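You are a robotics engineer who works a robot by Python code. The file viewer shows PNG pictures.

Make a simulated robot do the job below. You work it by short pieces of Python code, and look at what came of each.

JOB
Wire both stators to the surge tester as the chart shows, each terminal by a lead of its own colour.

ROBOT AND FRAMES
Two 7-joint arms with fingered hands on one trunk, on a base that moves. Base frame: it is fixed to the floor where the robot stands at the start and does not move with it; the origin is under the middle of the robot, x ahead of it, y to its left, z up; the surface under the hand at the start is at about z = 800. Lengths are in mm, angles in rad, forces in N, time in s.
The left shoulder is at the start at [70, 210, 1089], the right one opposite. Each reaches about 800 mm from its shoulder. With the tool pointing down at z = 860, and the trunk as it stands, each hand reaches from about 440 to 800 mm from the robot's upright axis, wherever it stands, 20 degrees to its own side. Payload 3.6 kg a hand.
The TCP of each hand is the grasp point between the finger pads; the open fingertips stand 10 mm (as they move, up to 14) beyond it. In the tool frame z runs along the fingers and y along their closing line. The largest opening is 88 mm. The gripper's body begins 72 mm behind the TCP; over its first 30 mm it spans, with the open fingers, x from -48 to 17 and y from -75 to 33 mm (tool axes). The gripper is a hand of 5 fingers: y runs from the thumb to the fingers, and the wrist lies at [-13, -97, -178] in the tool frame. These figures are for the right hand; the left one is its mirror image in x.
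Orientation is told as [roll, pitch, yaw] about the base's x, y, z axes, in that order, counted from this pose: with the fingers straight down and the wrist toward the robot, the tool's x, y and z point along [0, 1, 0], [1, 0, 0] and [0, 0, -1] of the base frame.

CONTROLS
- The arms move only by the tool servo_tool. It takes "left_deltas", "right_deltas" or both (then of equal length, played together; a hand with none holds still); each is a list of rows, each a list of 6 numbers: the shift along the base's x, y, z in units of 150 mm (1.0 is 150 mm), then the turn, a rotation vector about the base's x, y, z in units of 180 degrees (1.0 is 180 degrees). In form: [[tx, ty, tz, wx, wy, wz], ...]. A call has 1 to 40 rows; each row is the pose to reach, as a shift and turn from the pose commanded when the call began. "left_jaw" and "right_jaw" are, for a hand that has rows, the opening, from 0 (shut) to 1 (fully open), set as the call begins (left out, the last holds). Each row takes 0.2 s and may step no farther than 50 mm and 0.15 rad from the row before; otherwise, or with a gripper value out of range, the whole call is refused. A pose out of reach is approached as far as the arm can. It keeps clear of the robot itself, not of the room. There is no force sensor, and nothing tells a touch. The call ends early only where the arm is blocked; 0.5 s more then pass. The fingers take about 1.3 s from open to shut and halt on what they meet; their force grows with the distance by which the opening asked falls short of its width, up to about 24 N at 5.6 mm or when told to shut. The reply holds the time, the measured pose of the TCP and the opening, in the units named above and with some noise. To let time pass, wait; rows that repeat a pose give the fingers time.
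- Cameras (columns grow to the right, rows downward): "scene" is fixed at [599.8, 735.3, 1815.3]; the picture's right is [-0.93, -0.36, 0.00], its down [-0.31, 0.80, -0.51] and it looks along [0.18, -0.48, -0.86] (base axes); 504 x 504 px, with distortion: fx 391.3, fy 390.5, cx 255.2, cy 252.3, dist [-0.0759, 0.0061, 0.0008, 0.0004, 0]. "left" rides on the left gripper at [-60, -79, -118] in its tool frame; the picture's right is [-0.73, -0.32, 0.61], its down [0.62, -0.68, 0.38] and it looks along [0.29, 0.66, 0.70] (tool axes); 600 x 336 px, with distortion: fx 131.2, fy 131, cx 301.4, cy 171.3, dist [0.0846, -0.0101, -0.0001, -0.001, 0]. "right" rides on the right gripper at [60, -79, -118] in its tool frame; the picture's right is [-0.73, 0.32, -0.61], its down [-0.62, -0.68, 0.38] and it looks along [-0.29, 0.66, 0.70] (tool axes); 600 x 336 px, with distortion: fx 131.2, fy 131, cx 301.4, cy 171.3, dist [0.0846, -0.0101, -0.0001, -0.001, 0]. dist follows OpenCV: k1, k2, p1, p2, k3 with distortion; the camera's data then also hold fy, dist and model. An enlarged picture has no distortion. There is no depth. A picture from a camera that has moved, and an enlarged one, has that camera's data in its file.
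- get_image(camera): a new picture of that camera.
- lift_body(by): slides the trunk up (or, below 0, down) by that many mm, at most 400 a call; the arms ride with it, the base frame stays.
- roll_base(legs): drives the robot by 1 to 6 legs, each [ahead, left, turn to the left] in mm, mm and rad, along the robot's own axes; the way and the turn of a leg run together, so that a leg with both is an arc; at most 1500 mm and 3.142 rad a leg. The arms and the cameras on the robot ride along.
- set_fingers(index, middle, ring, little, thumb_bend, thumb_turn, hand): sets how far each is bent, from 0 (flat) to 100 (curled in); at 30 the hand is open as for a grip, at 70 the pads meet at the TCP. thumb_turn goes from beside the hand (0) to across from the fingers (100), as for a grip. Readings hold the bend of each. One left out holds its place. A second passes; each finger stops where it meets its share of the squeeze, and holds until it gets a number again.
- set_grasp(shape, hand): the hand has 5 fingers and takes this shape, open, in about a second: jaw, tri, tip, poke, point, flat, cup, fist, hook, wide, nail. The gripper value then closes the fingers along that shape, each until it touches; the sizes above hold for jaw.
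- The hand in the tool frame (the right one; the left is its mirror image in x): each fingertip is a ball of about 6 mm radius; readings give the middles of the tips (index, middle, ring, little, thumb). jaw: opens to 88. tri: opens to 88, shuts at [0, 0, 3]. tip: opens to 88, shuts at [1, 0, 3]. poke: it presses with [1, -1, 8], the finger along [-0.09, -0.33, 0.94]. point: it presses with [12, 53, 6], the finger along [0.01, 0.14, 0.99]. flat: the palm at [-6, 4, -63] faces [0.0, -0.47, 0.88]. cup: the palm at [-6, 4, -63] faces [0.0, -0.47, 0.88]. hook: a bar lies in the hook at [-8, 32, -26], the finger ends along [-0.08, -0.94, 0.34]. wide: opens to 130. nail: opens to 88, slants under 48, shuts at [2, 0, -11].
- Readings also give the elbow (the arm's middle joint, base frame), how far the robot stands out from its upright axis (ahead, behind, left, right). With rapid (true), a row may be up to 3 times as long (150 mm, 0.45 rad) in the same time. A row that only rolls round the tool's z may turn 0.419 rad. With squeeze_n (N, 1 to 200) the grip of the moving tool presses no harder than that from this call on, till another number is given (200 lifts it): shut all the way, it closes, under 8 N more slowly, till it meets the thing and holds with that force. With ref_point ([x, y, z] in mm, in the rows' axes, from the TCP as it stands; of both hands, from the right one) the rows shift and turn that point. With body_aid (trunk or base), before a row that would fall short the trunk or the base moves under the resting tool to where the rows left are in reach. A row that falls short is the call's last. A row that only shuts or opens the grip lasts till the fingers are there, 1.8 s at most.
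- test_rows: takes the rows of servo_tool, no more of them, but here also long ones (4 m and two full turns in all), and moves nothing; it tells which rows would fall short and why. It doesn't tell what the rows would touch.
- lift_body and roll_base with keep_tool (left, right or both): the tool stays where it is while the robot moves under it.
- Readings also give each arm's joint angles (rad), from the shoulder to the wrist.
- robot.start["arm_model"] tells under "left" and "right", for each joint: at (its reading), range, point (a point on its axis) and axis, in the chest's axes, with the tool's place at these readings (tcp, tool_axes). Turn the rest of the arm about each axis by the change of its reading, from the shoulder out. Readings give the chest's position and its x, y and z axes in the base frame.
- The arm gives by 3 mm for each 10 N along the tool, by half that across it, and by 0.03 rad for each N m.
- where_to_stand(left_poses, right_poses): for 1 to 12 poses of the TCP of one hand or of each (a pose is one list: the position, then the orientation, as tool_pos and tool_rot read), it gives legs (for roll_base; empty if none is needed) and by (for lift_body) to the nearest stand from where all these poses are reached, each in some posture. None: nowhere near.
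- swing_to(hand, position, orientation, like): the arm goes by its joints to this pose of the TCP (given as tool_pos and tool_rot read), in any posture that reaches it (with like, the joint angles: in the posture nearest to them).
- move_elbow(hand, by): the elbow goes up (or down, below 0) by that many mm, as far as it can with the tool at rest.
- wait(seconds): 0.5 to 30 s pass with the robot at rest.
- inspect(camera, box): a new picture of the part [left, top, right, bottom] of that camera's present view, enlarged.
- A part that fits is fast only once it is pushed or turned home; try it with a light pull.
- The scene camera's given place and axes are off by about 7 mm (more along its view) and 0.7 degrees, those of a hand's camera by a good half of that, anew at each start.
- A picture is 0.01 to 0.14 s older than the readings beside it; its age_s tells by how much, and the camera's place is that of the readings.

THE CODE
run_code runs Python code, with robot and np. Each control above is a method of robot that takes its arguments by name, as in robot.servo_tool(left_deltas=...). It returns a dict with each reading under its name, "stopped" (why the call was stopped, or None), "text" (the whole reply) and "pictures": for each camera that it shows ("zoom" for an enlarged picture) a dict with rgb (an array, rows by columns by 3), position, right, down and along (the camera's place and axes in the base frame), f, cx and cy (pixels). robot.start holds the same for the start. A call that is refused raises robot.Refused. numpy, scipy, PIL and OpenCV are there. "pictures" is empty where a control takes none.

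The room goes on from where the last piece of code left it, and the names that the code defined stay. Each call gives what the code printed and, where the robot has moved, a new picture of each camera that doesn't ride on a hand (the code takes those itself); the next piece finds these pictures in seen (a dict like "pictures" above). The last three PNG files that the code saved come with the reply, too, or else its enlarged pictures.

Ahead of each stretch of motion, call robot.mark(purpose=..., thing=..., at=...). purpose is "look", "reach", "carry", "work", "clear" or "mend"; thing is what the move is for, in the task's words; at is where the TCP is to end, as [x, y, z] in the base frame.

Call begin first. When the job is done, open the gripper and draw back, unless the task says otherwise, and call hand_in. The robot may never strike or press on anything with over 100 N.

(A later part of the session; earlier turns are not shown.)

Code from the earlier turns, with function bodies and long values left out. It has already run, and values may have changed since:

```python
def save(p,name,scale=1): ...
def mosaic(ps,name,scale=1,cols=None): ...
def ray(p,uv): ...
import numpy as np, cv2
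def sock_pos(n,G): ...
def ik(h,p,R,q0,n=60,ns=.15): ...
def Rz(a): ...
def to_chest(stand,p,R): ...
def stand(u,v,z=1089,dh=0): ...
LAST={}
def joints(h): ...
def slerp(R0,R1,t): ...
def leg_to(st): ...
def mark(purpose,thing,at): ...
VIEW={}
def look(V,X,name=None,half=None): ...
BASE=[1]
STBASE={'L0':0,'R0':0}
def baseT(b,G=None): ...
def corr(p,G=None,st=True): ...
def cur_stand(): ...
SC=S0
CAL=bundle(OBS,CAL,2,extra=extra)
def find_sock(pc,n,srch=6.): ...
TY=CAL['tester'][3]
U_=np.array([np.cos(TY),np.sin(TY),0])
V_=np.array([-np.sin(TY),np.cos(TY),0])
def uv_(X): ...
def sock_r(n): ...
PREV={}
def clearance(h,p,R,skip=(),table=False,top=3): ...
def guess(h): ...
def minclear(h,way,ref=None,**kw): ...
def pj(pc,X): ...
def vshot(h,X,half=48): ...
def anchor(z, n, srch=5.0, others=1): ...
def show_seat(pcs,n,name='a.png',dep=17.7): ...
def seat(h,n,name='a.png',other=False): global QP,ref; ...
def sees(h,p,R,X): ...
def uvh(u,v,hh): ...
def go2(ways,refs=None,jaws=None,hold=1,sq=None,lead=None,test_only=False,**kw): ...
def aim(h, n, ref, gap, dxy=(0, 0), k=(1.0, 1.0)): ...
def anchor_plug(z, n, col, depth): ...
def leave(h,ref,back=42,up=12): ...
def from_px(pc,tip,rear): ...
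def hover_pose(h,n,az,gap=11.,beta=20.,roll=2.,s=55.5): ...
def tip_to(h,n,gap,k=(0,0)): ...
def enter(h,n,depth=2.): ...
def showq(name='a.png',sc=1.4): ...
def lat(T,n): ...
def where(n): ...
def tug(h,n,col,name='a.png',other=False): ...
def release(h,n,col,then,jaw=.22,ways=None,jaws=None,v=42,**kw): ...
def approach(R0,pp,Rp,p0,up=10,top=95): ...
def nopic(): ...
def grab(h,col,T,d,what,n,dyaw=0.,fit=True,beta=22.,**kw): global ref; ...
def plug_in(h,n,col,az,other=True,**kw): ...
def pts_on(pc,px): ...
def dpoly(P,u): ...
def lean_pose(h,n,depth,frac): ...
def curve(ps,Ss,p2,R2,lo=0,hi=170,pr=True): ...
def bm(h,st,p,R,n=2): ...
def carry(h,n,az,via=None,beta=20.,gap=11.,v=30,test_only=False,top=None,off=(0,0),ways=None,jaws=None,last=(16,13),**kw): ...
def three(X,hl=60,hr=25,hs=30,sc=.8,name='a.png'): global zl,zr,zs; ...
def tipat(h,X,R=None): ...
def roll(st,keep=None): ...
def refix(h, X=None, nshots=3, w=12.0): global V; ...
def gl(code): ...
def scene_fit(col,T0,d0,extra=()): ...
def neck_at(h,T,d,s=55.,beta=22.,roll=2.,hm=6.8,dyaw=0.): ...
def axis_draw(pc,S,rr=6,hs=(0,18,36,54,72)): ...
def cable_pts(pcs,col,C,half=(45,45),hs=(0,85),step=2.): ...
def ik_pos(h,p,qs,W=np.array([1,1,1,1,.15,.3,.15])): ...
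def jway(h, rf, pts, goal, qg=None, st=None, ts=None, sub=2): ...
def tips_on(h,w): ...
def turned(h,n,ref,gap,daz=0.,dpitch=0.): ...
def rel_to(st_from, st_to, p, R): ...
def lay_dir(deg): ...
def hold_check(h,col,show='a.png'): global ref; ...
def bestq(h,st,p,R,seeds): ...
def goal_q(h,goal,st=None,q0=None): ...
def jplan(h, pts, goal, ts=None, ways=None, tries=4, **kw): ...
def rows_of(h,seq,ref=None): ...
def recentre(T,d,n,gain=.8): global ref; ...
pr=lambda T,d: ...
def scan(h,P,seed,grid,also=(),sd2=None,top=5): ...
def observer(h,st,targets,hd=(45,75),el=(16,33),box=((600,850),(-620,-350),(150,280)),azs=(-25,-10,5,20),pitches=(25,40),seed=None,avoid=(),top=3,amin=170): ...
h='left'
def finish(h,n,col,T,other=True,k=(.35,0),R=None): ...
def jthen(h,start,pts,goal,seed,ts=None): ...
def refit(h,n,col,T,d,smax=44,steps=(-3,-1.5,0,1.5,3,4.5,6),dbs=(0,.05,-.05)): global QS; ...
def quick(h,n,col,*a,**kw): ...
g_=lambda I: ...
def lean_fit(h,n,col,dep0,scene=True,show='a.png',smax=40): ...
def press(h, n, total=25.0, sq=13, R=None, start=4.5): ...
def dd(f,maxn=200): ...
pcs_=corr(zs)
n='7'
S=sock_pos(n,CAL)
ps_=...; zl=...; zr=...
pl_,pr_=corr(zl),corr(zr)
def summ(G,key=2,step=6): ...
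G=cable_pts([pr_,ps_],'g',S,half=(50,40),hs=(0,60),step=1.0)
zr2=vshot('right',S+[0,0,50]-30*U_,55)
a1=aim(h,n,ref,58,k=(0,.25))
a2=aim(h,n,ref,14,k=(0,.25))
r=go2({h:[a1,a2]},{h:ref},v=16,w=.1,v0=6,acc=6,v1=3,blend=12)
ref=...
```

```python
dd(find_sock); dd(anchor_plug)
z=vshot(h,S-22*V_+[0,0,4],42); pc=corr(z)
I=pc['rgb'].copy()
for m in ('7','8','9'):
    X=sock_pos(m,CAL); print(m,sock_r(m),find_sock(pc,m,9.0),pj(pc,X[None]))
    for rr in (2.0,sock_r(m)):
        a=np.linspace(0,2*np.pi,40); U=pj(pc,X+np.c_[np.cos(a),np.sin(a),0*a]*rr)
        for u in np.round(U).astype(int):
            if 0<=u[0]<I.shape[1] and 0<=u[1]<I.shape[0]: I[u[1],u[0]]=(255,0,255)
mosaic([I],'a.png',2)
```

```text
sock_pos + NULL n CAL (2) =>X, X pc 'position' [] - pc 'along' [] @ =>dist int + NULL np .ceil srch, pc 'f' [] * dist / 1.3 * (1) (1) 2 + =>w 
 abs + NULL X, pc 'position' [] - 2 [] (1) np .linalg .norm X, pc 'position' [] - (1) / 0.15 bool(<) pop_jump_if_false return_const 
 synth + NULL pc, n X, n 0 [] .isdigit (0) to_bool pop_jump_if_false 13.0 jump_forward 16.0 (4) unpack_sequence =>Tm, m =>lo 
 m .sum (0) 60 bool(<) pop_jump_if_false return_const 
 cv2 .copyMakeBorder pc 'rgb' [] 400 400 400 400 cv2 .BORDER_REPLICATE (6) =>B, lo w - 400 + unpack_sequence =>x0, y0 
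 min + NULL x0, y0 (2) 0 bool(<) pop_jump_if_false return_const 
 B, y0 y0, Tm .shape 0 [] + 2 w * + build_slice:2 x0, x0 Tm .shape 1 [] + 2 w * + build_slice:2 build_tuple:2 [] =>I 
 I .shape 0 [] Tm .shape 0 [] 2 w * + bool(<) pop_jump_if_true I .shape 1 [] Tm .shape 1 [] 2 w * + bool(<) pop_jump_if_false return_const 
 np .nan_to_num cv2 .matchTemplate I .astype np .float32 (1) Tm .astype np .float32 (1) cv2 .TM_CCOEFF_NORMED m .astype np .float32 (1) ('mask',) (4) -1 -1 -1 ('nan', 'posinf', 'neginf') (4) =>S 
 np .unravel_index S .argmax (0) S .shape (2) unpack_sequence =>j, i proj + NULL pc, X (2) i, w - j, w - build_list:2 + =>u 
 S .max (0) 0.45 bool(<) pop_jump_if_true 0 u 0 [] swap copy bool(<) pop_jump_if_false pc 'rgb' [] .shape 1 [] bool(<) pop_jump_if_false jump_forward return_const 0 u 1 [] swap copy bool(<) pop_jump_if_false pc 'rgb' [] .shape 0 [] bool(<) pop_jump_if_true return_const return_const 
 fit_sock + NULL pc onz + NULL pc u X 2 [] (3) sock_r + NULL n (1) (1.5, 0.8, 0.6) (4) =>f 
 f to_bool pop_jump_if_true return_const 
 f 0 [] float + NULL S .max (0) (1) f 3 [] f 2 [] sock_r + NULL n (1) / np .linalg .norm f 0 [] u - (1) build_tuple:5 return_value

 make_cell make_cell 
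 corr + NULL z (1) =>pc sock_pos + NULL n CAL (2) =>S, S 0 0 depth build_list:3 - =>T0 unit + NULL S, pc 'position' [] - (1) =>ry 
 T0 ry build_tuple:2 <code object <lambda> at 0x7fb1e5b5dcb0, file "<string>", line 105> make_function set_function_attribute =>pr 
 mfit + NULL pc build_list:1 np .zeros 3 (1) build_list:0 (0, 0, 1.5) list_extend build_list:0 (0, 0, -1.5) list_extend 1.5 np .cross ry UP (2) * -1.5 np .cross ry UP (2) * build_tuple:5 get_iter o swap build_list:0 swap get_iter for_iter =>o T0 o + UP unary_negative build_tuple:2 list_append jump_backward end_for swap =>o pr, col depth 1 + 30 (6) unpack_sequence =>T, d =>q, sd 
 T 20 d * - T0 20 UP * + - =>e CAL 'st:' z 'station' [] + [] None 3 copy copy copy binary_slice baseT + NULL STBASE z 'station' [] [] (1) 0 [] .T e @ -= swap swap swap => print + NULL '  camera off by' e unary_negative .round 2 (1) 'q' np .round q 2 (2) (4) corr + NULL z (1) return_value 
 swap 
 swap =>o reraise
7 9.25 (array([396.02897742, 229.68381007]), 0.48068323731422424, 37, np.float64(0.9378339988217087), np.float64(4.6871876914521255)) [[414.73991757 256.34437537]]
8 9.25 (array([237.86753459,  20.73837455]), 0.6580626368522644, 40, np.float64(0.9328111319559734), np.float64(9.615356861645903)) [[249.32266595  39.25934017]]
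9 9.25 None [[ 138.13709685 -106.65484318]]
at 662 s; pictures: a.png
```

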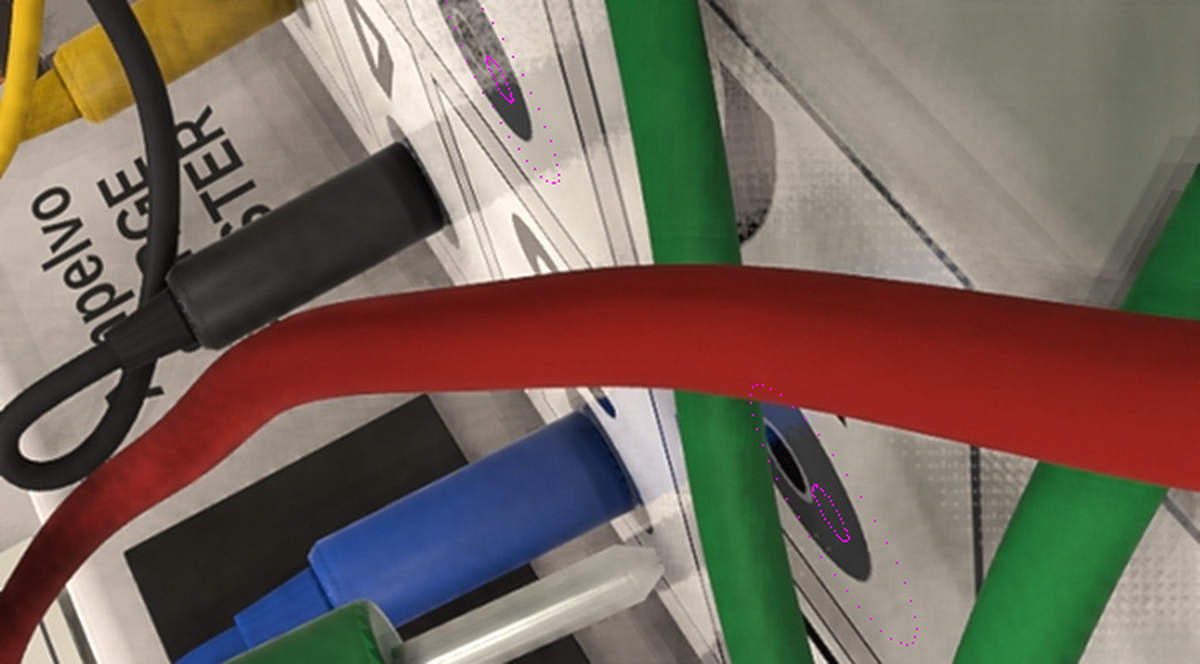

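```python
def man_anchor(z,obs,hh,sig=8.0):
    pc=corr(z); H=np.eye(3)/sig**2; g=np.zeros(3)
    for X,u,s_ in obs:
        o,dv=ray(pc,np.array(u,float)); Pm=np.eye(3)-np.outer(dv,dv); H+=Pm/s_**2; g+=Pm@(X-o)/s_**2
    t=np.linalg.solve(H,g); k='st:'+z['station']
    CAL[k][:3]+=baseT(STBASE[z['station']])[0].T@t; PREV[hh]=CAL[k].copy()
    pc=corr(z); print('  shift',t.round(2),'res px',[(pj(pc,X[None])[0]-u).round(1).tolist() for X,u,_ in obs],PREV[hh].round(3)); return pc
pc=man_anchor(z,[(S,(394.3,230.3),.2),(sock_pos('8',CAL),(237.9,20.7),.5)],'left')
for m in ('7','8'): print(find_sock(pc,m,4.0))
hold_check(h,'g',None)
T,d,q=quick(h,n,'g',wide=2,smax=44); showq('b.png')
```

```text
shift [-0.84  4.43 -0.06] res px [[0.4, -0.2], [-1.9, 1.2]] [ 3.15   5.378 -1.516  0.001  0.006 -0.002]
(array([396.21111423, 230.00430319]), 0.505044162273407, 37, np.float64(0.930875829375952), np.float64(2.4168256185716457))
(array([237.97526197,  20.98272463]), 0.6852506995201111, 40, np.float64(0.93133266273767), np.float64(2.173248032239134))
  hold {'beta': -3.5, 'skew': -15.8, 's': 58.6, 'out': 1.5, 'y': -3.5, 'gap': 13.9} [0.61]
  t 661.6 beta 5.5 skew -10.9 s 54.8 out 2.0 y -3.5 gap 13.9 | tip-socket u,v,z [ 0.41  1.74 11.24] top leans [ 7.3 -6.1] q [0.58 0.44] sd [0.25 0.09 0.11] [[], [('7', 0.02), ('8', 0.06)]] 1.5+1.4s
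at 662 s; pictures: b.png
```

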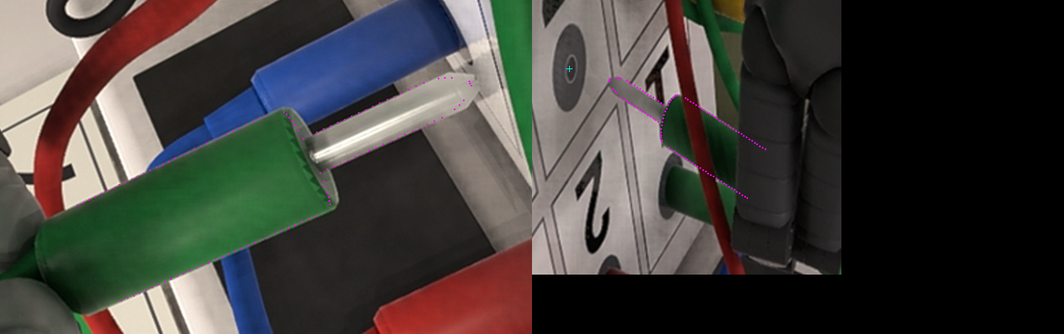

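```python
dd(enter);dd(recentre)
a=aim(h,n,ref,-22,k=(.35,.5)); print(clearance(h,a[0],a[1],skip=(n,)))
tip_to(h,n,2.4,k=(.35,.5))
def hole_view(hh='left',half=24):
    z=vshot(hh,S+[0,0,6],half); pc=corr(z); f=find_sock(pc,n,5.0); print(f,pj(pc,S[None]).round(1)); return z,pc
T,d,q=quick(h,n,'g',wide=1,smax=44); showq('b.png')
z,pc=hole_view(); mosaic([axis_draw(pc,S,rr=2,hs=(0,))],'a.png',2)
```

```text
aim + NULL h, n ref 1.2 (0, 0) ('k',) (5) =>a0 go2 + NULL h, a0 a0 0 [] 0 0 1.2 depth + build_list:3 - a0 1 [] build_tuple:2 build_list:2 build_map:1 h ref build_map:1 2.5 2 1.5 0 ('v', 'v0', 'v1', 'blend') (6) return_const

 sock_pos + NULL n CAL (2) =>S, T S 2 [] 1 - T 2 [] - d 2 [] / d * + S - =>e 0 e 2 => ref 0 [] gain, e * - ref 1 [] build_tuple:2 =>ref np .linalg .norm e (1) return_value
[(11.2, 'tmcp', '6'), (12.4, 'tip_', '6'), (13.0, 'tmcp', '6')]
3 rows left t 662.5 off [-0.1 -2.2  0.3] q [ 1.17  1.14 -1.81  1.11  1.11  0.64 -0.89] gap 13.9 
  t 662.5 beta 5.9 skew -9.9 s 54.5 out 1.7 y -3.8 gap 13.9 | tip-socket u,v,z [-0.41 -0.89  2.68] top leans [ 4.6 -2.2] q [0.49 0.45] sd [0.27 0.12 0.12] [[], [('7', 0.03), ('8', 0.1)]] 1.8+0.6s
None [[363.4 106.7]]
at 663 s; pictures: scene, b.png, a.png
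```

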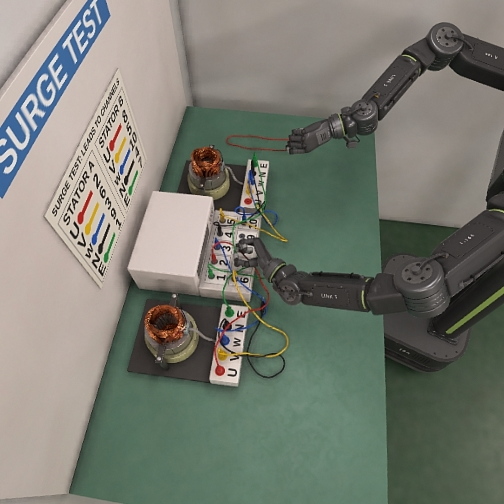

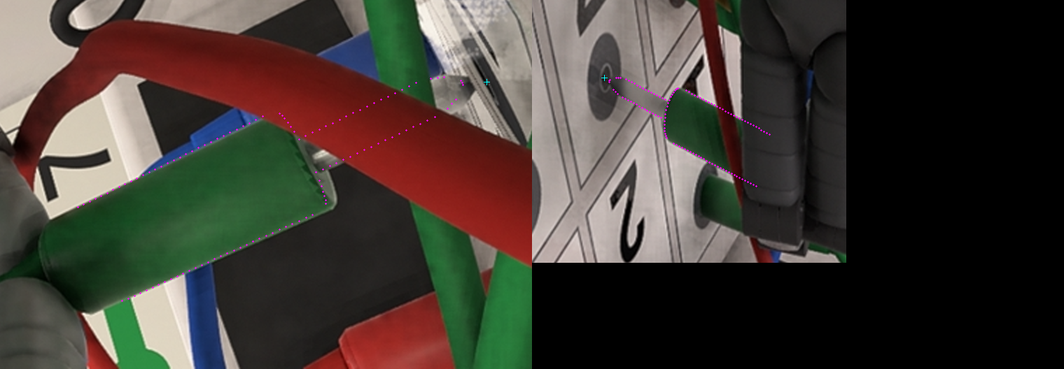

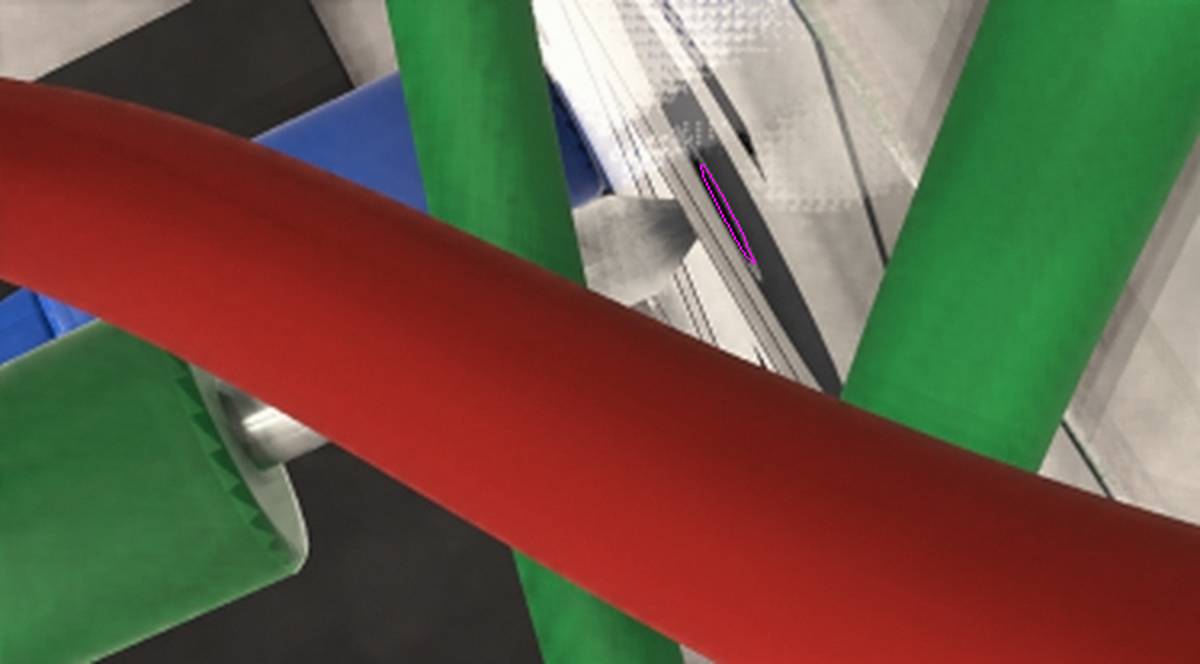

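```python
mark('work','green plug into '+where(n),ref[0]-[0,0,22])
enter(h,n,2.6)
T,d,q=quick(h,n,'g',wide=1,smax=44); showq('b.png')
z,pc=hole_view(); zr=vshot('right',S+[0,0,10],14)
mosaic([axis_draw(pc,S,rr=2,hs=(0,)),zr],'a.png',1.5,cols=1)
```

```text
4 rows left t 663.8 off [-0.2 -2.9  0. ] q [ 1.16  1.13 -1.81  1.09  1.12  0.65 -0.89] gap 13.9 
  t 663.8 beta 5.7 skew -10.9 s 56.2 out 0.7 y -4.4 gap 13.9 | tip-socket u,v,z [-1.21 -1.19 -2.55] top leans [ 4.8 -3.2] q [0.42 0.38] sd [0.3  0.11 0.3 ] [[], [('7', 0.02), ('8', 0.04)]] 1.9+0.7s
None [[394.6 116.5]]
at 664 s; pictures: scene, b.png, a.png
```

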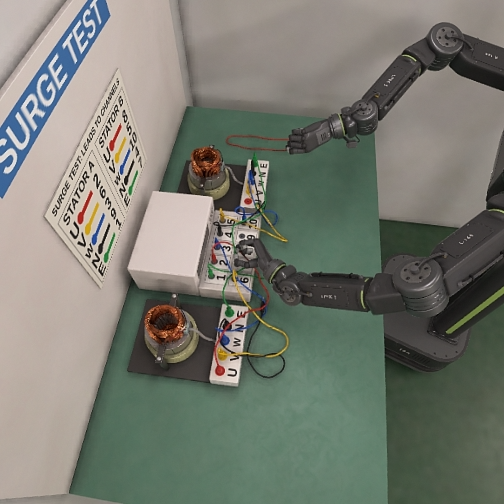

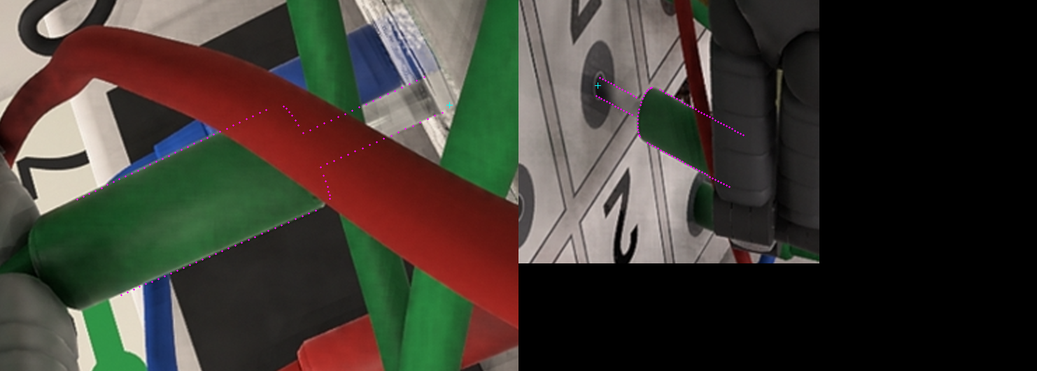

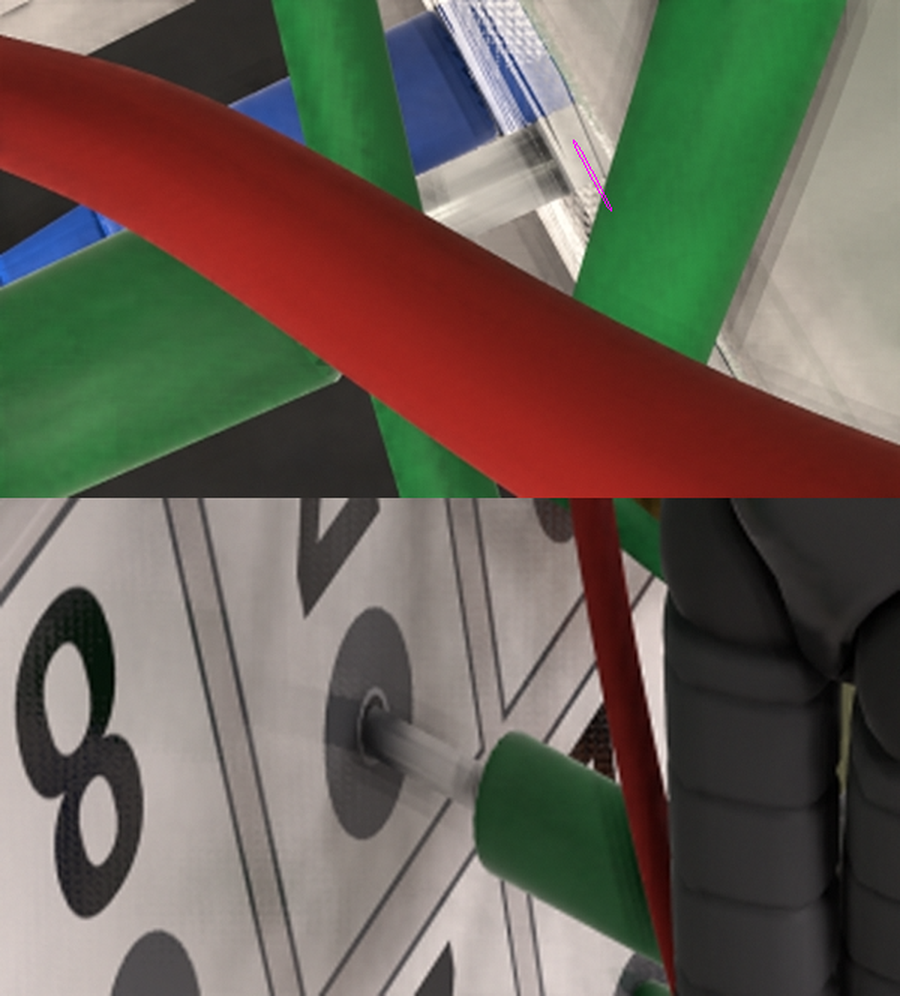

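```python
print(recentre(T,d,n))
press(h,n,26,sq=13,start=4.8)
D=seat(h,n,other=True); mosaic(show_seat(QP,n,None),'a.png',.9)
```

```text
1.672178833152337
4 rows left t 665.1 off [-1.9 -0.1  0.6] q [ 1.13  1.12 -1.8   1.08  1.12  0.67 -0.89] gap 13.0 
  t 666.1 asked [  0.   0. -13.] moved [-0.7 -0.4 -7.7] thumb [-0.8, -10.5, -11.9] gap 13.3 
  short 2.1 7.4
  depth [[(10.65, 0.72), (10.5, 0.71), (11.2, 0.68)], [(17.6, 1.43), (14.8, 0.31), (14.65, 0.31)]] [[], [('7', 0.05), ('8', 0.03)]] pinch-socket u,v,z [-3.1 -2.5 37.4] gap 13.3
at 666 s; pictures: scene, a.png
```

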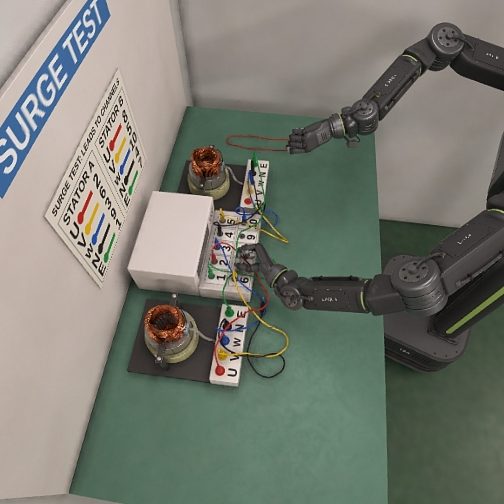

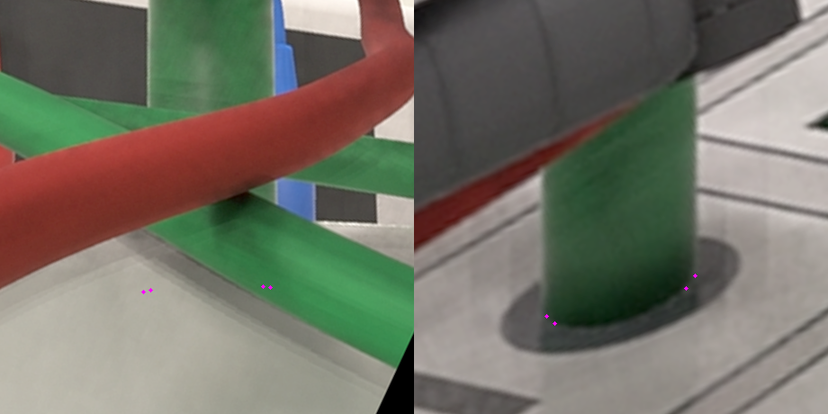

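```python
tug(h,n,'g',other=True)
zs=look(SC,uvh(790,250,20),half=48); save(zs,'b.png',1.9)
zs2=look(SC,uvh(790,200,10),half=22); save(zs2,'c.png',1.9)
```

```text
t 667.3 asked [ 0.   0.  10.4] moved [0.8 0.1 3.3] thumb [-1.8, -10.2, -10.4] gap 13.2 
  depth [[(5.95, 0.94), (13.7, 0.61), (14.55, 0.56)], [(17.55, 1.44), (13.85, 0.29), (15.45, 0.29)]] [[], [('7', 0.02), ('8', 0.06)]] pinch-socket u,v,z [-2.9 -3.  39.3] gap 13.2
at 667 s; pictures: scene, a.png, b.png, c.png
```

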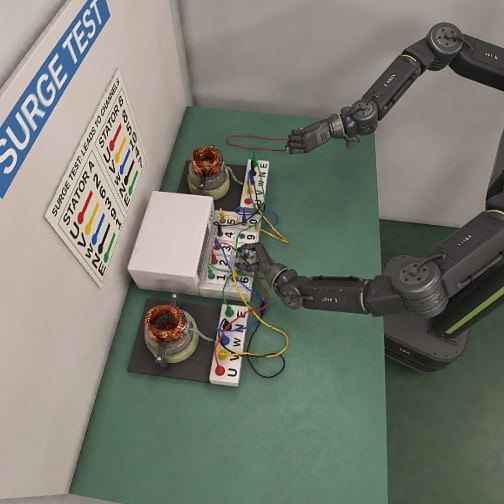

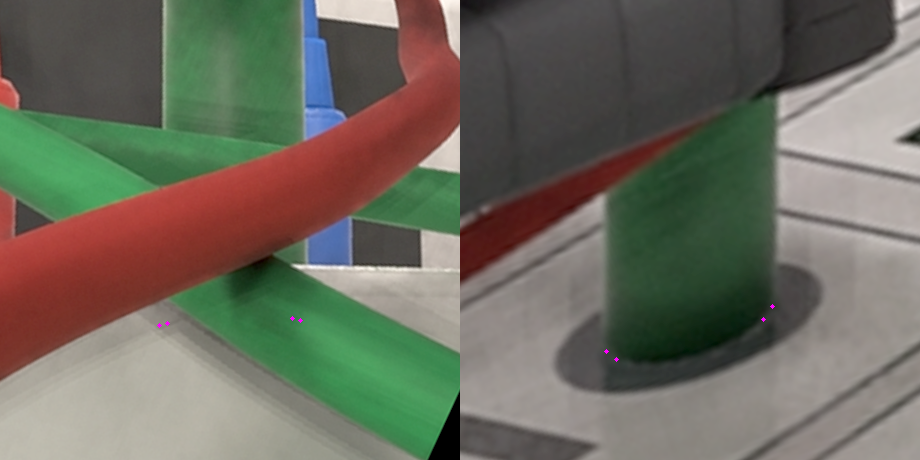

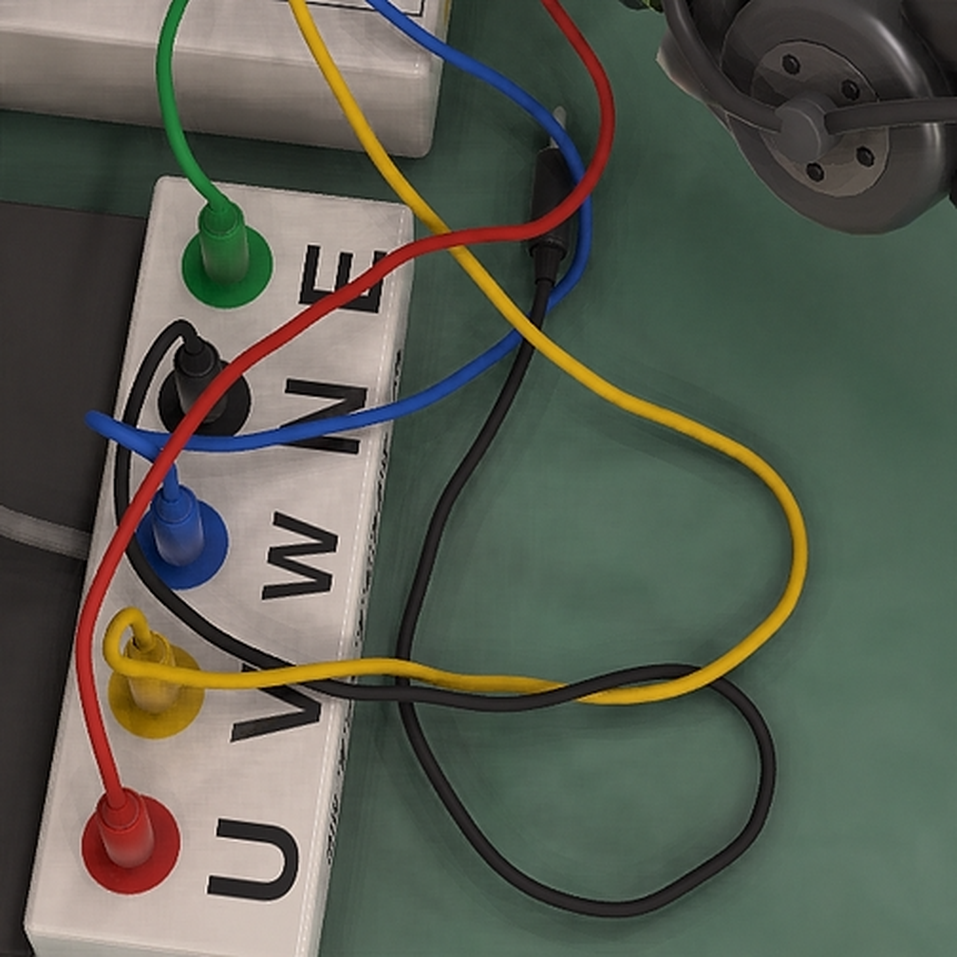

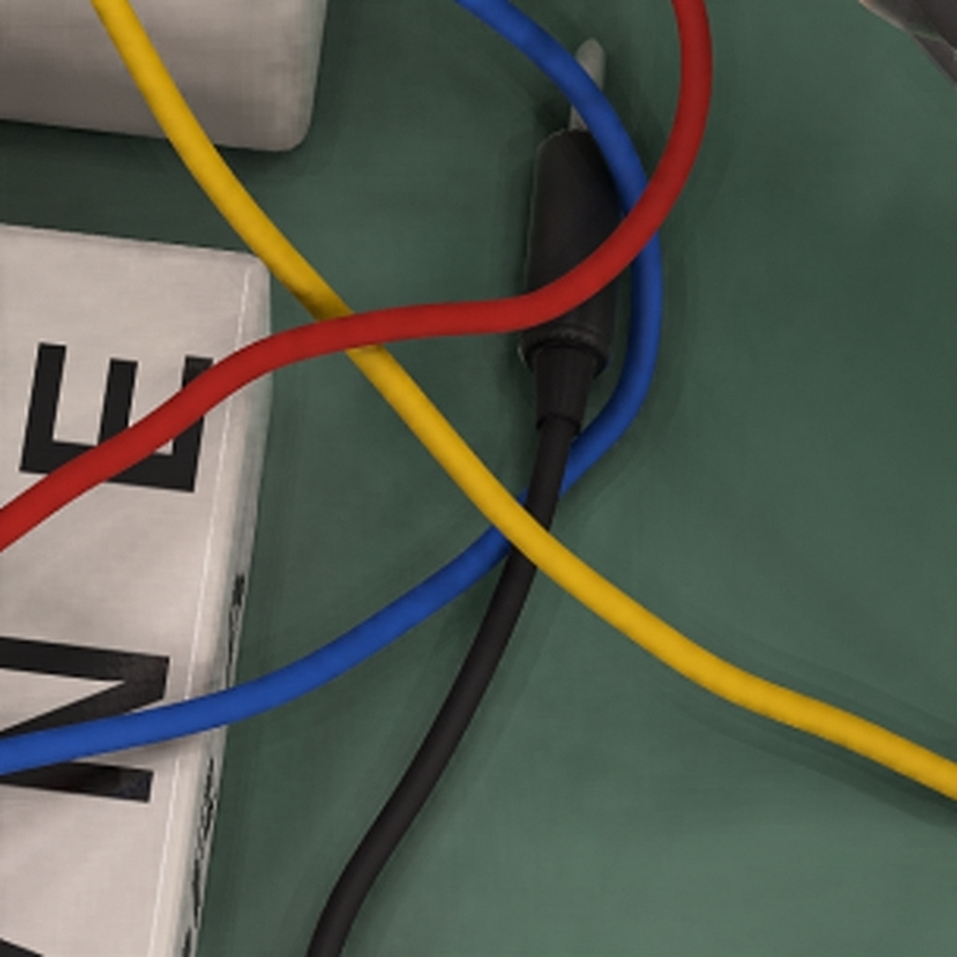

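```python
T1,d1=scene_fit('r',uvh(658,-506,6),Rz(TY+np.radians(174))@np.array([1.,0,0]))
T2,d2=scene_fit('r',uvh(664,-463,6),Rz(TY+np.radians(186))@np.array([1.,0,0]))
print(BASE, {k:v.round(3) for k,v in CAL.items() if k.startswith('ba:')})
k0=list(VIEW.keys())[-1]; print(k0, [ (k, type(v)) for k,v in VIEW[k0].items()] if isinstance(VIEW[k0],dict) else type(VIEW[k0]))
print(robot.start['text'][:1800])
```

```text
r [ 660.  -515.7    6.1] -187.3 [0.04]
Traceback (most recent call last):
  File "code380", line 2, in <module>
    T1,d1=scene_fit('r',uvh(658,-506,6),Rz(TY+np.radians(174))@np.array([1.,0,0]))
          ~~~~~~~~~^^^^^^^^^^^^^^^^^^^^^^^^^^^^^^^^^^^^^^^^^^^^^^^^^^^^^^^^^^^^^^^
Lost: scene fit
at 667 s; pictures: 2591_zoom.png
```

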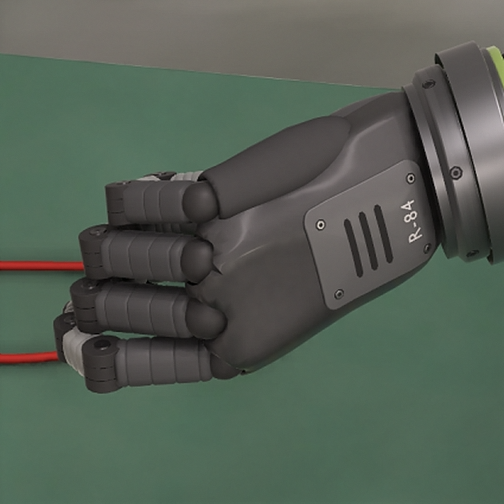

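```python
T1,d1=from_px(pcs_,np.array((832,424))/1.8,np.array((685,416))/1.8); T2,d2=from_px(pcs_,np.array((809,492))/1.8,np.array((662,497))/1.8)
hd_=lambda d: round(float(np.degrees(np.arctan2(d[1],d[0])-TY)),1)
print(uv_(T1),hd_(d1),uv_(T2),hd_(d2))
print(BASE, {k:v.round(3) for k,v in CAL.items() if k.startswith('ba:')})
k0=list(VIEW.keys())[-1]; print(k0, [ (k, type(v).__name__) for k,v in VIEW[k0].items()] if isinstance(VIEW[k0],dict) else type(VIEW[k0]))
MIR=np.array([1,1,1,1,1,1,1.])
print(robot.start['arm_model']['right']['range'])
sdL=np.array([1.4,.4,-1.7,1.1,2.3,-1,-.8])
P=[neck_at('left',T1,d1,s=54,beta=17),neck_at('left',T2,d2,s=54,beta=17)]
grid=[(u,v,dh,z) for u in (130,170,210) for v in (-180,-220) for dh in (-45,-35,-25) for z in (1090,1178)]
scan('left',P,sdL,grid,also=[hover_pose('left','BU',-3,13,19),hover_pose('left','8',3,13,19)],sd2=[np.array([1.1,.8,-1.5,1.2,.3,.3,-.2]),np.array([1.1,.8,-1.5,1.2,-.3,-.3,.3])],top=14)
```

```text
[ 658.5 -501.2    6. ] -176.8 [ 666.1 -461.9    6.1] -169.9
[5] {'ba:1': array([ 0.485,  5.489, -0.   ]), 'ba:2': array([4.268, 4.642, 0.003]), 'ba:3': array([ 4.796,  1.989, -0.001]), 'ba:4': array([ 1.552,  5.259, -0.   ]), 'ba:5': array([ 2.092, -2.119,  0.002])}
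right [('position', 'ndarray'), ('right', 'ndarray'), ('down', 'ndarray'), ('along', 'ndarray'), ('f', 'float'), ('cx', 'float'), ('cy', 'float'), ('fy', 'float'), ('dist', 'ndarray'), ('model', 'str'), ('age_s', 'float'), ('rgb', 'ndarray'), ('cam', 'str'), ('station', 'str'), ('tool', 'tuple'), ('R_', 'ndarray'), ('main', 'str'), ('shots', 'list'), ('pl', 'list'), ('sd', 'ndarray'), ('obs', 'list'), ('saw', 'list'), ('ref', 'tuple')]
[[-1.15192, 2.96706], [-0.40143, 2.56563], [-2.56563, 2.56563], [0.03491, 2.51327], [-2.86234, 2.86234], [-1.41372, 1.41372], [-3.00197, 3.00197]]
   (210, -220, -45, 1178) [0.84 0.86] [ 1.2  0.9 -1.7  1.5  1.8 -0.4 -0.3] [np.float64(0.53), np.float64(0.47)]
   (210, -180, -45, 1178) [0.8  0.86] [ 1.2  0.8 -1.7  1.4  1.9 -0.5 -0.2] [np.float64(0.51), np.float64(0.53)]
   (210, -220, -45, 1090) [0.76 0.81] [ 1.4  1.  -1.8  1.7  1.8 -0.6 -0.1] [np.float64(0.36), np.float64(0.44)]
   (210, -180, -45, 1090) [0.74 0.81] [ 1.4  0.9 -1.8  1.6  1.8 -0.6 -0. ] [np.float64(0.34), np.float64(0.38)]
   (210, -220, -35, 1178) [0.73 0.87] [ 1.2  0.7 -1.7  1.3  1.9 -0.5 -0.3] [np.float64(0.58), np.float64(0.69)]
   (170, -220, -45, 1178) [0.71 0.85] [ 1.1  0.9 -1.6  1.3  2.  -0.6 -0.5] [np.float64(0.67), np.float64(0.52)]
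   (210, -180, -35, 1178) [0.68 0.84] [ 1.2  0.5 -1.6  1.2  1.9 -0.6 -0.3] [np.float64(0.58), np.float64(0.65)]
   (210, -220, -35, 1090) [0.68 0.79] [ 1.4  0.7 -1.7  1.5  1.8 -0.6 -0.1] [np.float64(0.42), np.float64(0.53)]
   (170, -180, -45, 1178) [0.67 0.83] [ 1.1  0.8 -1.6  1.2  2.  -0.6 -0.5] [np.float64(0.66), np.float64(0.6)]
   (170, -220, -45, 1090) [0.66 0.77] [ 1.3  1.  -1.7  1.5  1.9 -0.6 -0.3] [np.float64(0.52), np.float64(0.46)]
   (210, -180, -35, 1090) [0.64 0.78] [ 1.4  0.6 -1.7  1.4  1.9 -0.6 -0.1] [np.float64(0.42), np.float64(0.51)]
   (170, -180, -45, 1090) [0.63 0.76] [ 1.3  0.9 -1.6  1.4  1.9 -0.7 -0.2] [np.float64(0.5), np.float64(0.46)]
   (170, -220, -35, 1178) [0.59 0.74] [ 1.1  0.6 -1.5  1.1  2.  -0.7 -0.5] [np.float64(0.74), np.float64(0.77)]
   (130, -220, -45, 1178) [0.57 0.72] [ 1.1  0.8 -1.5  1.1  2.1 -0.7 -0.6] [np.float64(0.84), np.float64(0.57)]
at 667 s; pictures: none, as the robot has not moved
```

```python
Tk,dk=from_px(corr(zs2),np.array((592,40))/1.9,np.array((557,425))/1.9); print(uv_(Tk),hd_(dk))
sds=[np.array([1.1,.8,-1.5,1.2,.3,.3,-.2]),np.array([1.1,.8,-1.5,1.2,-.3,-.3,.3]),np.array([1.2,1.4,-1.6,1.4,.5,-.8,1.7]),np.array([1.2,1.4,-1.6,1.4,1.5,-.5,.5])]
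grid=[(u,v,dh,1178) for u in (98,130) for v in (-167,-215) for dh in (-42,-35,-28,-20.7)]
scan('left',P,sdL,grid,also=[hover_pose('left','BU',-3,13,19),hover_pose('left','8',3,13,19),hover_pose('left','9',3,13,19),neck_at('left',Tk,dk,s=54,beta=20)],sd2=sds,top=16)
```

```text
[781.9 135.9   6.1] -88.3
   (130, -215, -42, 1178) [0.53 0.68] [ 1.1  0.7 -1.5  1.   2.1 -0.7 -0.7] [np.float64(0.85), np.float64(0.73), np.float64(0.81), np.float64(0.65)]
   (98, -167, -42, 1178) [-1.    0.35] [ 1.1  0.4 -1.3  0.4  2.1 -0.9 -0.9] [np.float64(0.99), np.float64(0.88), np.float64(0.93), np.float64(0.82)]
   (98, -167, -35, 1178) [-1 -1] [ 1.2  0.1 -1.3  0.   2.1 -1.  -1.1] [np.float64(1.07), np.float64(0.9), np.float64(1.03), np.float64(1.01)]
   (98, -167, -28, 1178) [-1 -1] [ 1.2 -0.1 -1.4  0.   2.2 -1.  -1.1] [np.float64(1.17), np.float64(1.16), np.float64(1.1), np.float64(0.89)]
   (98, -167, -20.7, 1178) [-1 -1] [ 1.2 -0.2 -1.4  0.   2.2 -1.  -1.1] [np.float64(1.17), np.float64(1.23), np.float64(1.2), np.float64(0.88)]
   (98, -215, -42, 1178) [-1.    0.56] [ 1.1  0.6 -1.4  0.8  2.1 -0.9 -0.8] [np.float64(1.0), np.float64(0.71), np.float64(0.88), np.float64(0.72)]
   (98, -215, -35, 1178) [-1.    0.34] [ 1.1  0.3 -1.3  0.4  2.1 -1.  -1. ] [np.float64(1.07), np.float64(0.93), np.float64(0.9), np.float64(0.76)]
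   (98, -215, -28, 1178) [-1 -1] [ 1.2 -0.  -1.3  0.   2.1 -1.1 -1.1] [np.float64(1.16), np.float64(1.09), np.float64(1.16), np.float64(0.75)]
   (98, -215, -20.7, 1178) [-1 -1] [ 1.2 -0.1 -1.4  0.   2.2 -1.1 -1.1] [np.float64(1.19), np.float64(1.1), np.float64(1.23), np.float64(0.68)]
   (130, -167, -42, 1178) [-1.    0.64] [ 1.1  0.5 -1.4  0.8  2.  -0.8 -0.7] [np.float64(0.84), np.float64(0.81), np.float64(0.84), np.float64(0.54)]
   (130, -167, -35, 1178) [-1.    0.41] [ 1.1  0.2 -1.4  0.4  2.1 -0.9 -0.8] [np.float64(0.91), np.float64(0.95), np.float64(0.88), np.float64(0.93)]
   (130, -167, -28, 1178) [-1 -1] [ 1.2 -0.1 -1.3  0.   2.1 -1.  -1.1] [np.float64(1.0), np.float64(1.0), np.float64(0.94), np.float64(0.76)]
   (130, -167, -20.7, 1178) [-1 -1] [ 1.2 -0.2 -1.4  0.   2.1 -1.  -1.1] [np.float64(1.12), np.float64(1.07), np.float64(1.03), np.float64(0.95)]
   (130, -215, -35, 1178) [-1.   0.6] [ 1.1  0.5 -1.4  0.8  2.  -0.8 -0.7] [np.float64(0.91), np.float64(0.83), np.float64(0.95), np.float64(0.91)]
   (130, -215, -28, 1178) [-1.    0.41] [ 1.1  0.2 -1.4  0.4  2.1 -0.9 -0.9] [np.float64(0.99), np.float64(1.08), np.float64(1.0), np.float64(0.88)]
   (130, -215, -20.7, 1178) [-1 -1] [ 1.2 -0.2 -1.3  0.   2.1 -1.  -1.1] [np.float64(1.1), np.float64(1.15), np.float64(1.08), np.float64(0.83)]
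at 667 s; pictures: none, as the robot has not moved
```

```python
for k,v in list(globals().items()):
    if isinstance(v,tuple) and len(v)==4 and all(np.isscalar(x) for x in v) and 600<v[3]<1500: print(k,uv_(np.array([v[0],v[1],800.]))[:2],round(np.degrees(v[2]-TY)),round(v[3]))
dd(sees); dd(roll); dd(rel_to); dd(leg_to)
SBU,S8,S9=[sock_pos(m,CAL) for m in ('BU','8','9')]
for g_3 in ((130,-215,-42),(165,-220,-34),(200,-220,-27)):
    st2=stand(g_3[0],g_3[1],1178,np.radians(g_3[2])); print(g_3,[round(bestq('left',st2,*P_k,[sdL])[0],2) for P_k in P])
    observer('right',st2,[SBU+[0,0,10]],hd=(45,85),el=(18,45),box=((560,840),(-620,-260),(160,320)),azs=(-40,-25,-10,5,20),top=2)
    observer('right',st2,[S8+[0,0,10],S9+[0,0,10]],hd=(42,85),el=(18,45),box=((560,840),(-500,-180),(180,340)),azs=(-40,-25,-10,5,20),top=2)
```

```text
cs [  98.8 -171.7] -21 1181
st [  98.4 -172.4] -21 1179
stn [280.   -0.1] 0 1189
s2 [220.6 174.1] 0 1183
st1 [ 205. -140.] -22 1090
st2 [  98.4 -172.4] -21 999
st3 [ 100. -170.] -20 1180

 cam_of + NULL h, p R (3) =>W, X W 'position' [] - =>e 
 inview + NULL W, X 22 (3) to_bool pop_jump_if_true return_const 
 proj + NULL W, X (2) =>u, h 'right' bool(==) pop_jump_if_false u jump_forward np .array 602 u 0 [] - u 1 [] build_list:2 (1) =>u 
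 cv2 .pointPolygonTest HANDPOLY float + NULL u 0 [] (1) float + NULL u 1 [] (1) build_tuple:2 True (3) -14 bool(>) pop_jump_if_false return_const 
 'd%.0f hd%.0f el%.0f' np .linalg .norm e (1) np .degrees np .arctan2 e V_ @ e U_ @ (2) (1) np .degrees np .arcsin e 2 [] unary_negative np .linalg .norm e (1) / (1) (1) build_tuple:3 % return_value

 leg_to + NULL st (1) =>leg upd + NULL robot .roll_base () 'legs' leg build_list:1 build_map:1 keep to_bool pop_jump_if_false 'keep_tool' keep build_map:1 jump_forward build_map:0 dict_merge (1) (1) =>r new_base + NULL (0) cur_stand + NULL (0) =>c 
 print + NULL '  rolled' np .round leg 2 (2) 't' LAST 'time_s' [] 'now u,v' uv_ + NULL np .array c 0 [] c 1 [] 0.0 build_list:3 (1) (1) None 2 binary_slice 'hd' round + NULL np .degrees c 2 [] TY - (1) 1 (2) 'z' round + NULL c 3 [] (1) LAST 'stopped' [] copy to_bool pop_jump_if_true '' (11) return_const

 Rz + NULL st_to 2 [] st_from 2 [] - (1) =>Q np .array st_to 0 [] st_to 1 [] 0 build_list:3 (1) Q, p st_from 0 [] st_from 1 [] 0 build_list:3 - @ + 0 0 st_to 3 [] st_from 3 [] - build_list:3 + Q, R @ build_tuple:2 return_value

 cur_stand + NULL (0) unpack_sequence =>x, y =>hd, _ Rz + NULL hd unary_negative (1) np .array st 0 [] x - st 1 [] y - 0 build_list:3 (1) @ None 2 binary_slice =>d, st 2 [] hd - =>th 
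 abs + NULL th (1) 0.0001 bool(>) pop_jump_if_false 
 np .array np .sin th (1) np .cos th (1) 1 - build_list:2 1 np .cos th (1) - np .sin th (1) build_list:2 build_list:2 (1) th / =>V np .linalg .solve V, d (2) =>d 
 float + NULL d 0 [] (1) float + NULL d 1 [] (1) float + NULL th (1) build_list:3 return_value
(130, -215, -42) [np.float64(0.49), np.float64(0.64)]
   (np.int64(720), np.int64(-380), np.int64(200), 5, 25) ['d431 hd49 el19'] 0.3 elbow [ 302. -575.  356.]
   (np.int64(680), np.int64(-340), np.int64(200), 20, 25) ['d432 hd46 el19'] 0.33 elbow [ 298. -581.  348.]
(165, -220, -34) [np.float64(0.52), np.float64(0.66)]
   (np.int64(800), np.int64(-420), np.int64(160), -40, 40) ['d345 hd48 el22'] 0.3 elbow [ 385. -551.  341.]
   (np.int64(800), np.int64(-380), np.int64(200), -25, 25) ['d347 hd47 el23'] 0.34 elbow [ 381. -563.  353.]
   (np.int64(720), np.int64(-260), np.int64(260), -10, 25) ['d480 hd50 el22', 'd448 hd45 el24'] 0.34 elbow [ 381. -562.  408.]
(200, -220, -27) [np.float64(0.55), np.float64(0.69)]
   (np.int64(840), np.int64(-260), np.int64(160), 5, 25) ['d259 hd51 el22'] 0.3 elbow [ 457. -521.  330.]
   (np.int64(840), np.int64(-300), np.int64(160), -10, 25) ['d273 hd49 el21'] 0.37 elbow [ 450. -543.  334.]
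   (np.int64(800), np.int64(-260), np.int64(220), -25, 25) ['d396 hd54 el21', 'd362 hd49 el23'] 0.31 elbow [ 459. -526.  354.]
   (np.int64(760), np.int64(-180), np.int64(220), 5, 25) ['d398 hd52 el21', 'd365 hd47 el23'] 0.31 elbow [ 460. -527.  388.]
at 667 s; pictures: none, as the robot has not moved
```

```python
stN=stand(200,-220,cur_stand()[3],np.radians(-27)); st=cur_stand()
print([round(bestq('left',stN,*A_,sds)[0],2) for A_ in (hover_pose('left','BU',-3,13,19),hover_pose('left','8',3,13,19),hover_pose('left','9',3,13,19),neck_at('left',Tk,dk,s=54,beta=20))])
pp,Rp=neck_at(h,T2,d2,s=54,beta=19)
gl_=rel_to(stN,st,pp+[0,0,70],Rp); print(uv_(gl_[0]))
RoN=hover_pose('right','BV',-25,10,25)[1]
gr_=rel_to(stN,st,uvh(800,-630,250),RoN); print(uv_(gr_[0]))
q_,e_,m_,P_=ik('right',*to_chest(stN,uvh(800,-630,250),RoN),joints('right'),80); print(q_.round(2),e_,m_,uv_(np.array([stN[0],stN[1],stN[3]])+Rz(stN[2])@P_[3]))
lv=leave(h,ref,42,25)
then=jthen(h,lv[-1],[uvh(750,30,190),uvh(670,-160,175)],gl_,sdL,ts=[.15,.6])
wr=[(uvh(745,-380,270),slerp(guess('right')[1],gr_[1],.5)),gr_]
print([uv_(p_).round().tolist() for p_,_ in lv+then])
print(minclear(h,lv+then,ref,skip=(n,)))
go2({h:lv+then,'right':wr},{h:ref},v=42,w=.13,v0=6,v1=4,test_only=True)
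print(leg_to(stN))
```

```text
[np.float64(0.7), np.float64(0.8), np.float64(0.72), np.float64(0.91)]
[ 639.7 -342.5   65.7]
[ 740.4 -508.1  250. ]
[ 1.74  0.58 -2.03  1.35  0.1   0.04  0.42] 0.00020456706208831627 0.5364232531701312 [ 338.6 -690.   417.7]
  goal [ 1.22  0.48 -1.5   1.22  1.84 -0.79 -0.32] 0.0 0.62
[[871.0, 67.0, 100.0], [830.0, 67.0, 126.0], [790.0, 49.0, 158.0], [750.0, 30.0, 190.0], [710.0, -65.0, 182.0], [670.0, -160.0, 175.0], [655.0, -251.0, 120.0], [640.0, -342.0, 66.0]]
((16.8, 'tip_', '6', 0), 48)
21 rows every row is in reach {'left': {'err': 0.0, 'margin': 0.51, 'end': 0.6, 'elbow_min': 1078, 'q': [1.19, 0.48, -1.45, 1.22, 1.8, -0.82, -0.31]}, 'right': {'err': 0.0, 'margin': 0.35, 'end': 0.5, 'elbow_min': 1209, 'q': [1.76, 0.57, -2.06, 1.35, 0.54, 0.04, -0.0]}}
[114.2335491519641, -6.204603141153054, -0.11291260151489196]
at 667 s; pictures: scene
```

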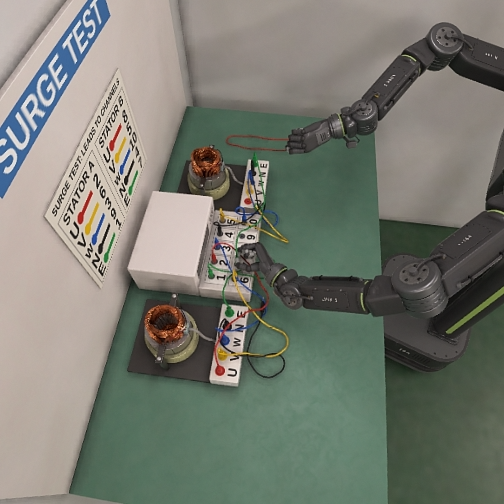

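```python
pR=uvh(830,-595,230)
gr_=rel_to(stN,st,pR,RoN)
q_,e_,m_,P_=ik('right',*to_chest(stN,pR,RoN),joints('right'),80); print(q_.round(2),e_,m_,uv_(np.array([stN[0],stN[1],stN[3]])+Rz(stN[2])@P_[3]))
wr=[(uvh(760,-360,265),slerp(guess('right')[1],gr_[1],.5)),gr_]
r=release(h,n,'g',then,jaw=.22,ways={'right':wr})
print(LAST['stands out'] if 'stands out' in LAST else [k for k in LAST if 'stand' in k], uv_(np.array(LAST['right_elbow'])))
save(look(SC,uvh(830,0,60),half=62),'a.png',1.7)
```

```text
[ 1.66  0.45 -1.98  1.24  0.12 -0.    0.39] 0.015740114928991453 0.5807382626134783 [ 370.8 -666.3  399.6]
  t 668.1 asked [ 0.   0.  -1.5] moved [-0.6  0.1 -0.7] thumb [-2.3, -16.1, -10.5] gap 32.2 
20 rows left t 673.4 off [-0.3  1.1  1.9] q [ 1.54  0.44 -2.05  1.28  2.4  -0.52 -0.52] gap 33.1 
20 rows right t 673.4 off [-0.   1.4 -1.1] q [ 1.67  0.47 -1.98  1.29  0.24 -0.03  0.27] gap 31.0 
[731.0, 267.0, 396.0, 402.0] [ 310.9 -597.2  398.1]
at 673 s; pictures: scene, a.png
```

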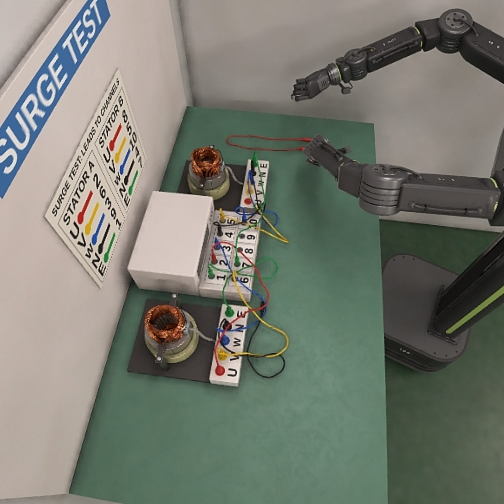

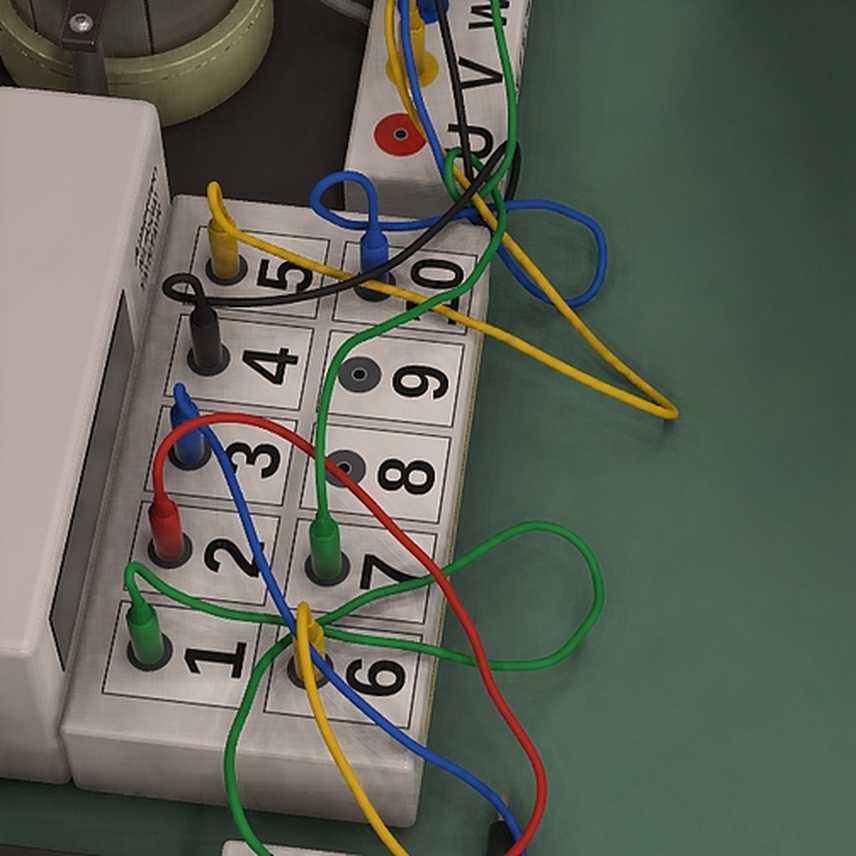

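```python
mark('reach',"red lead's first plug",pp+[0,0,70])
roll(stN)
refix('right',sock_pos('BU',CAL)+[0,0,10])
print(uv_(guess('left')[0]),uv_(guess('right')[0]),uv_(np.array(LAST['right_elbow'])))
pl=robot.get_image(camera='left')['pictures']['left']; prr=robot.get_image(camera='right')['pictures']['right']
mosaic([pl,prr],'a.png',1.5,cols=1)
```

```text
rolled [113.11  -2.75  -0.11] t 675.5 now u,v [ 199.8 -218.8] hd -26.8 z 1179 
  NO FIX for R593
  NO FIX for R593
  few []
  NO FIX for R594
  NO FIX for R594
  few []
[ 718.9 -448.3   67.9] [ 830.2 -588.1  230.3] [ 364.4 -668.4  399.3]
at 675 s; pictures: scene, a.png
```

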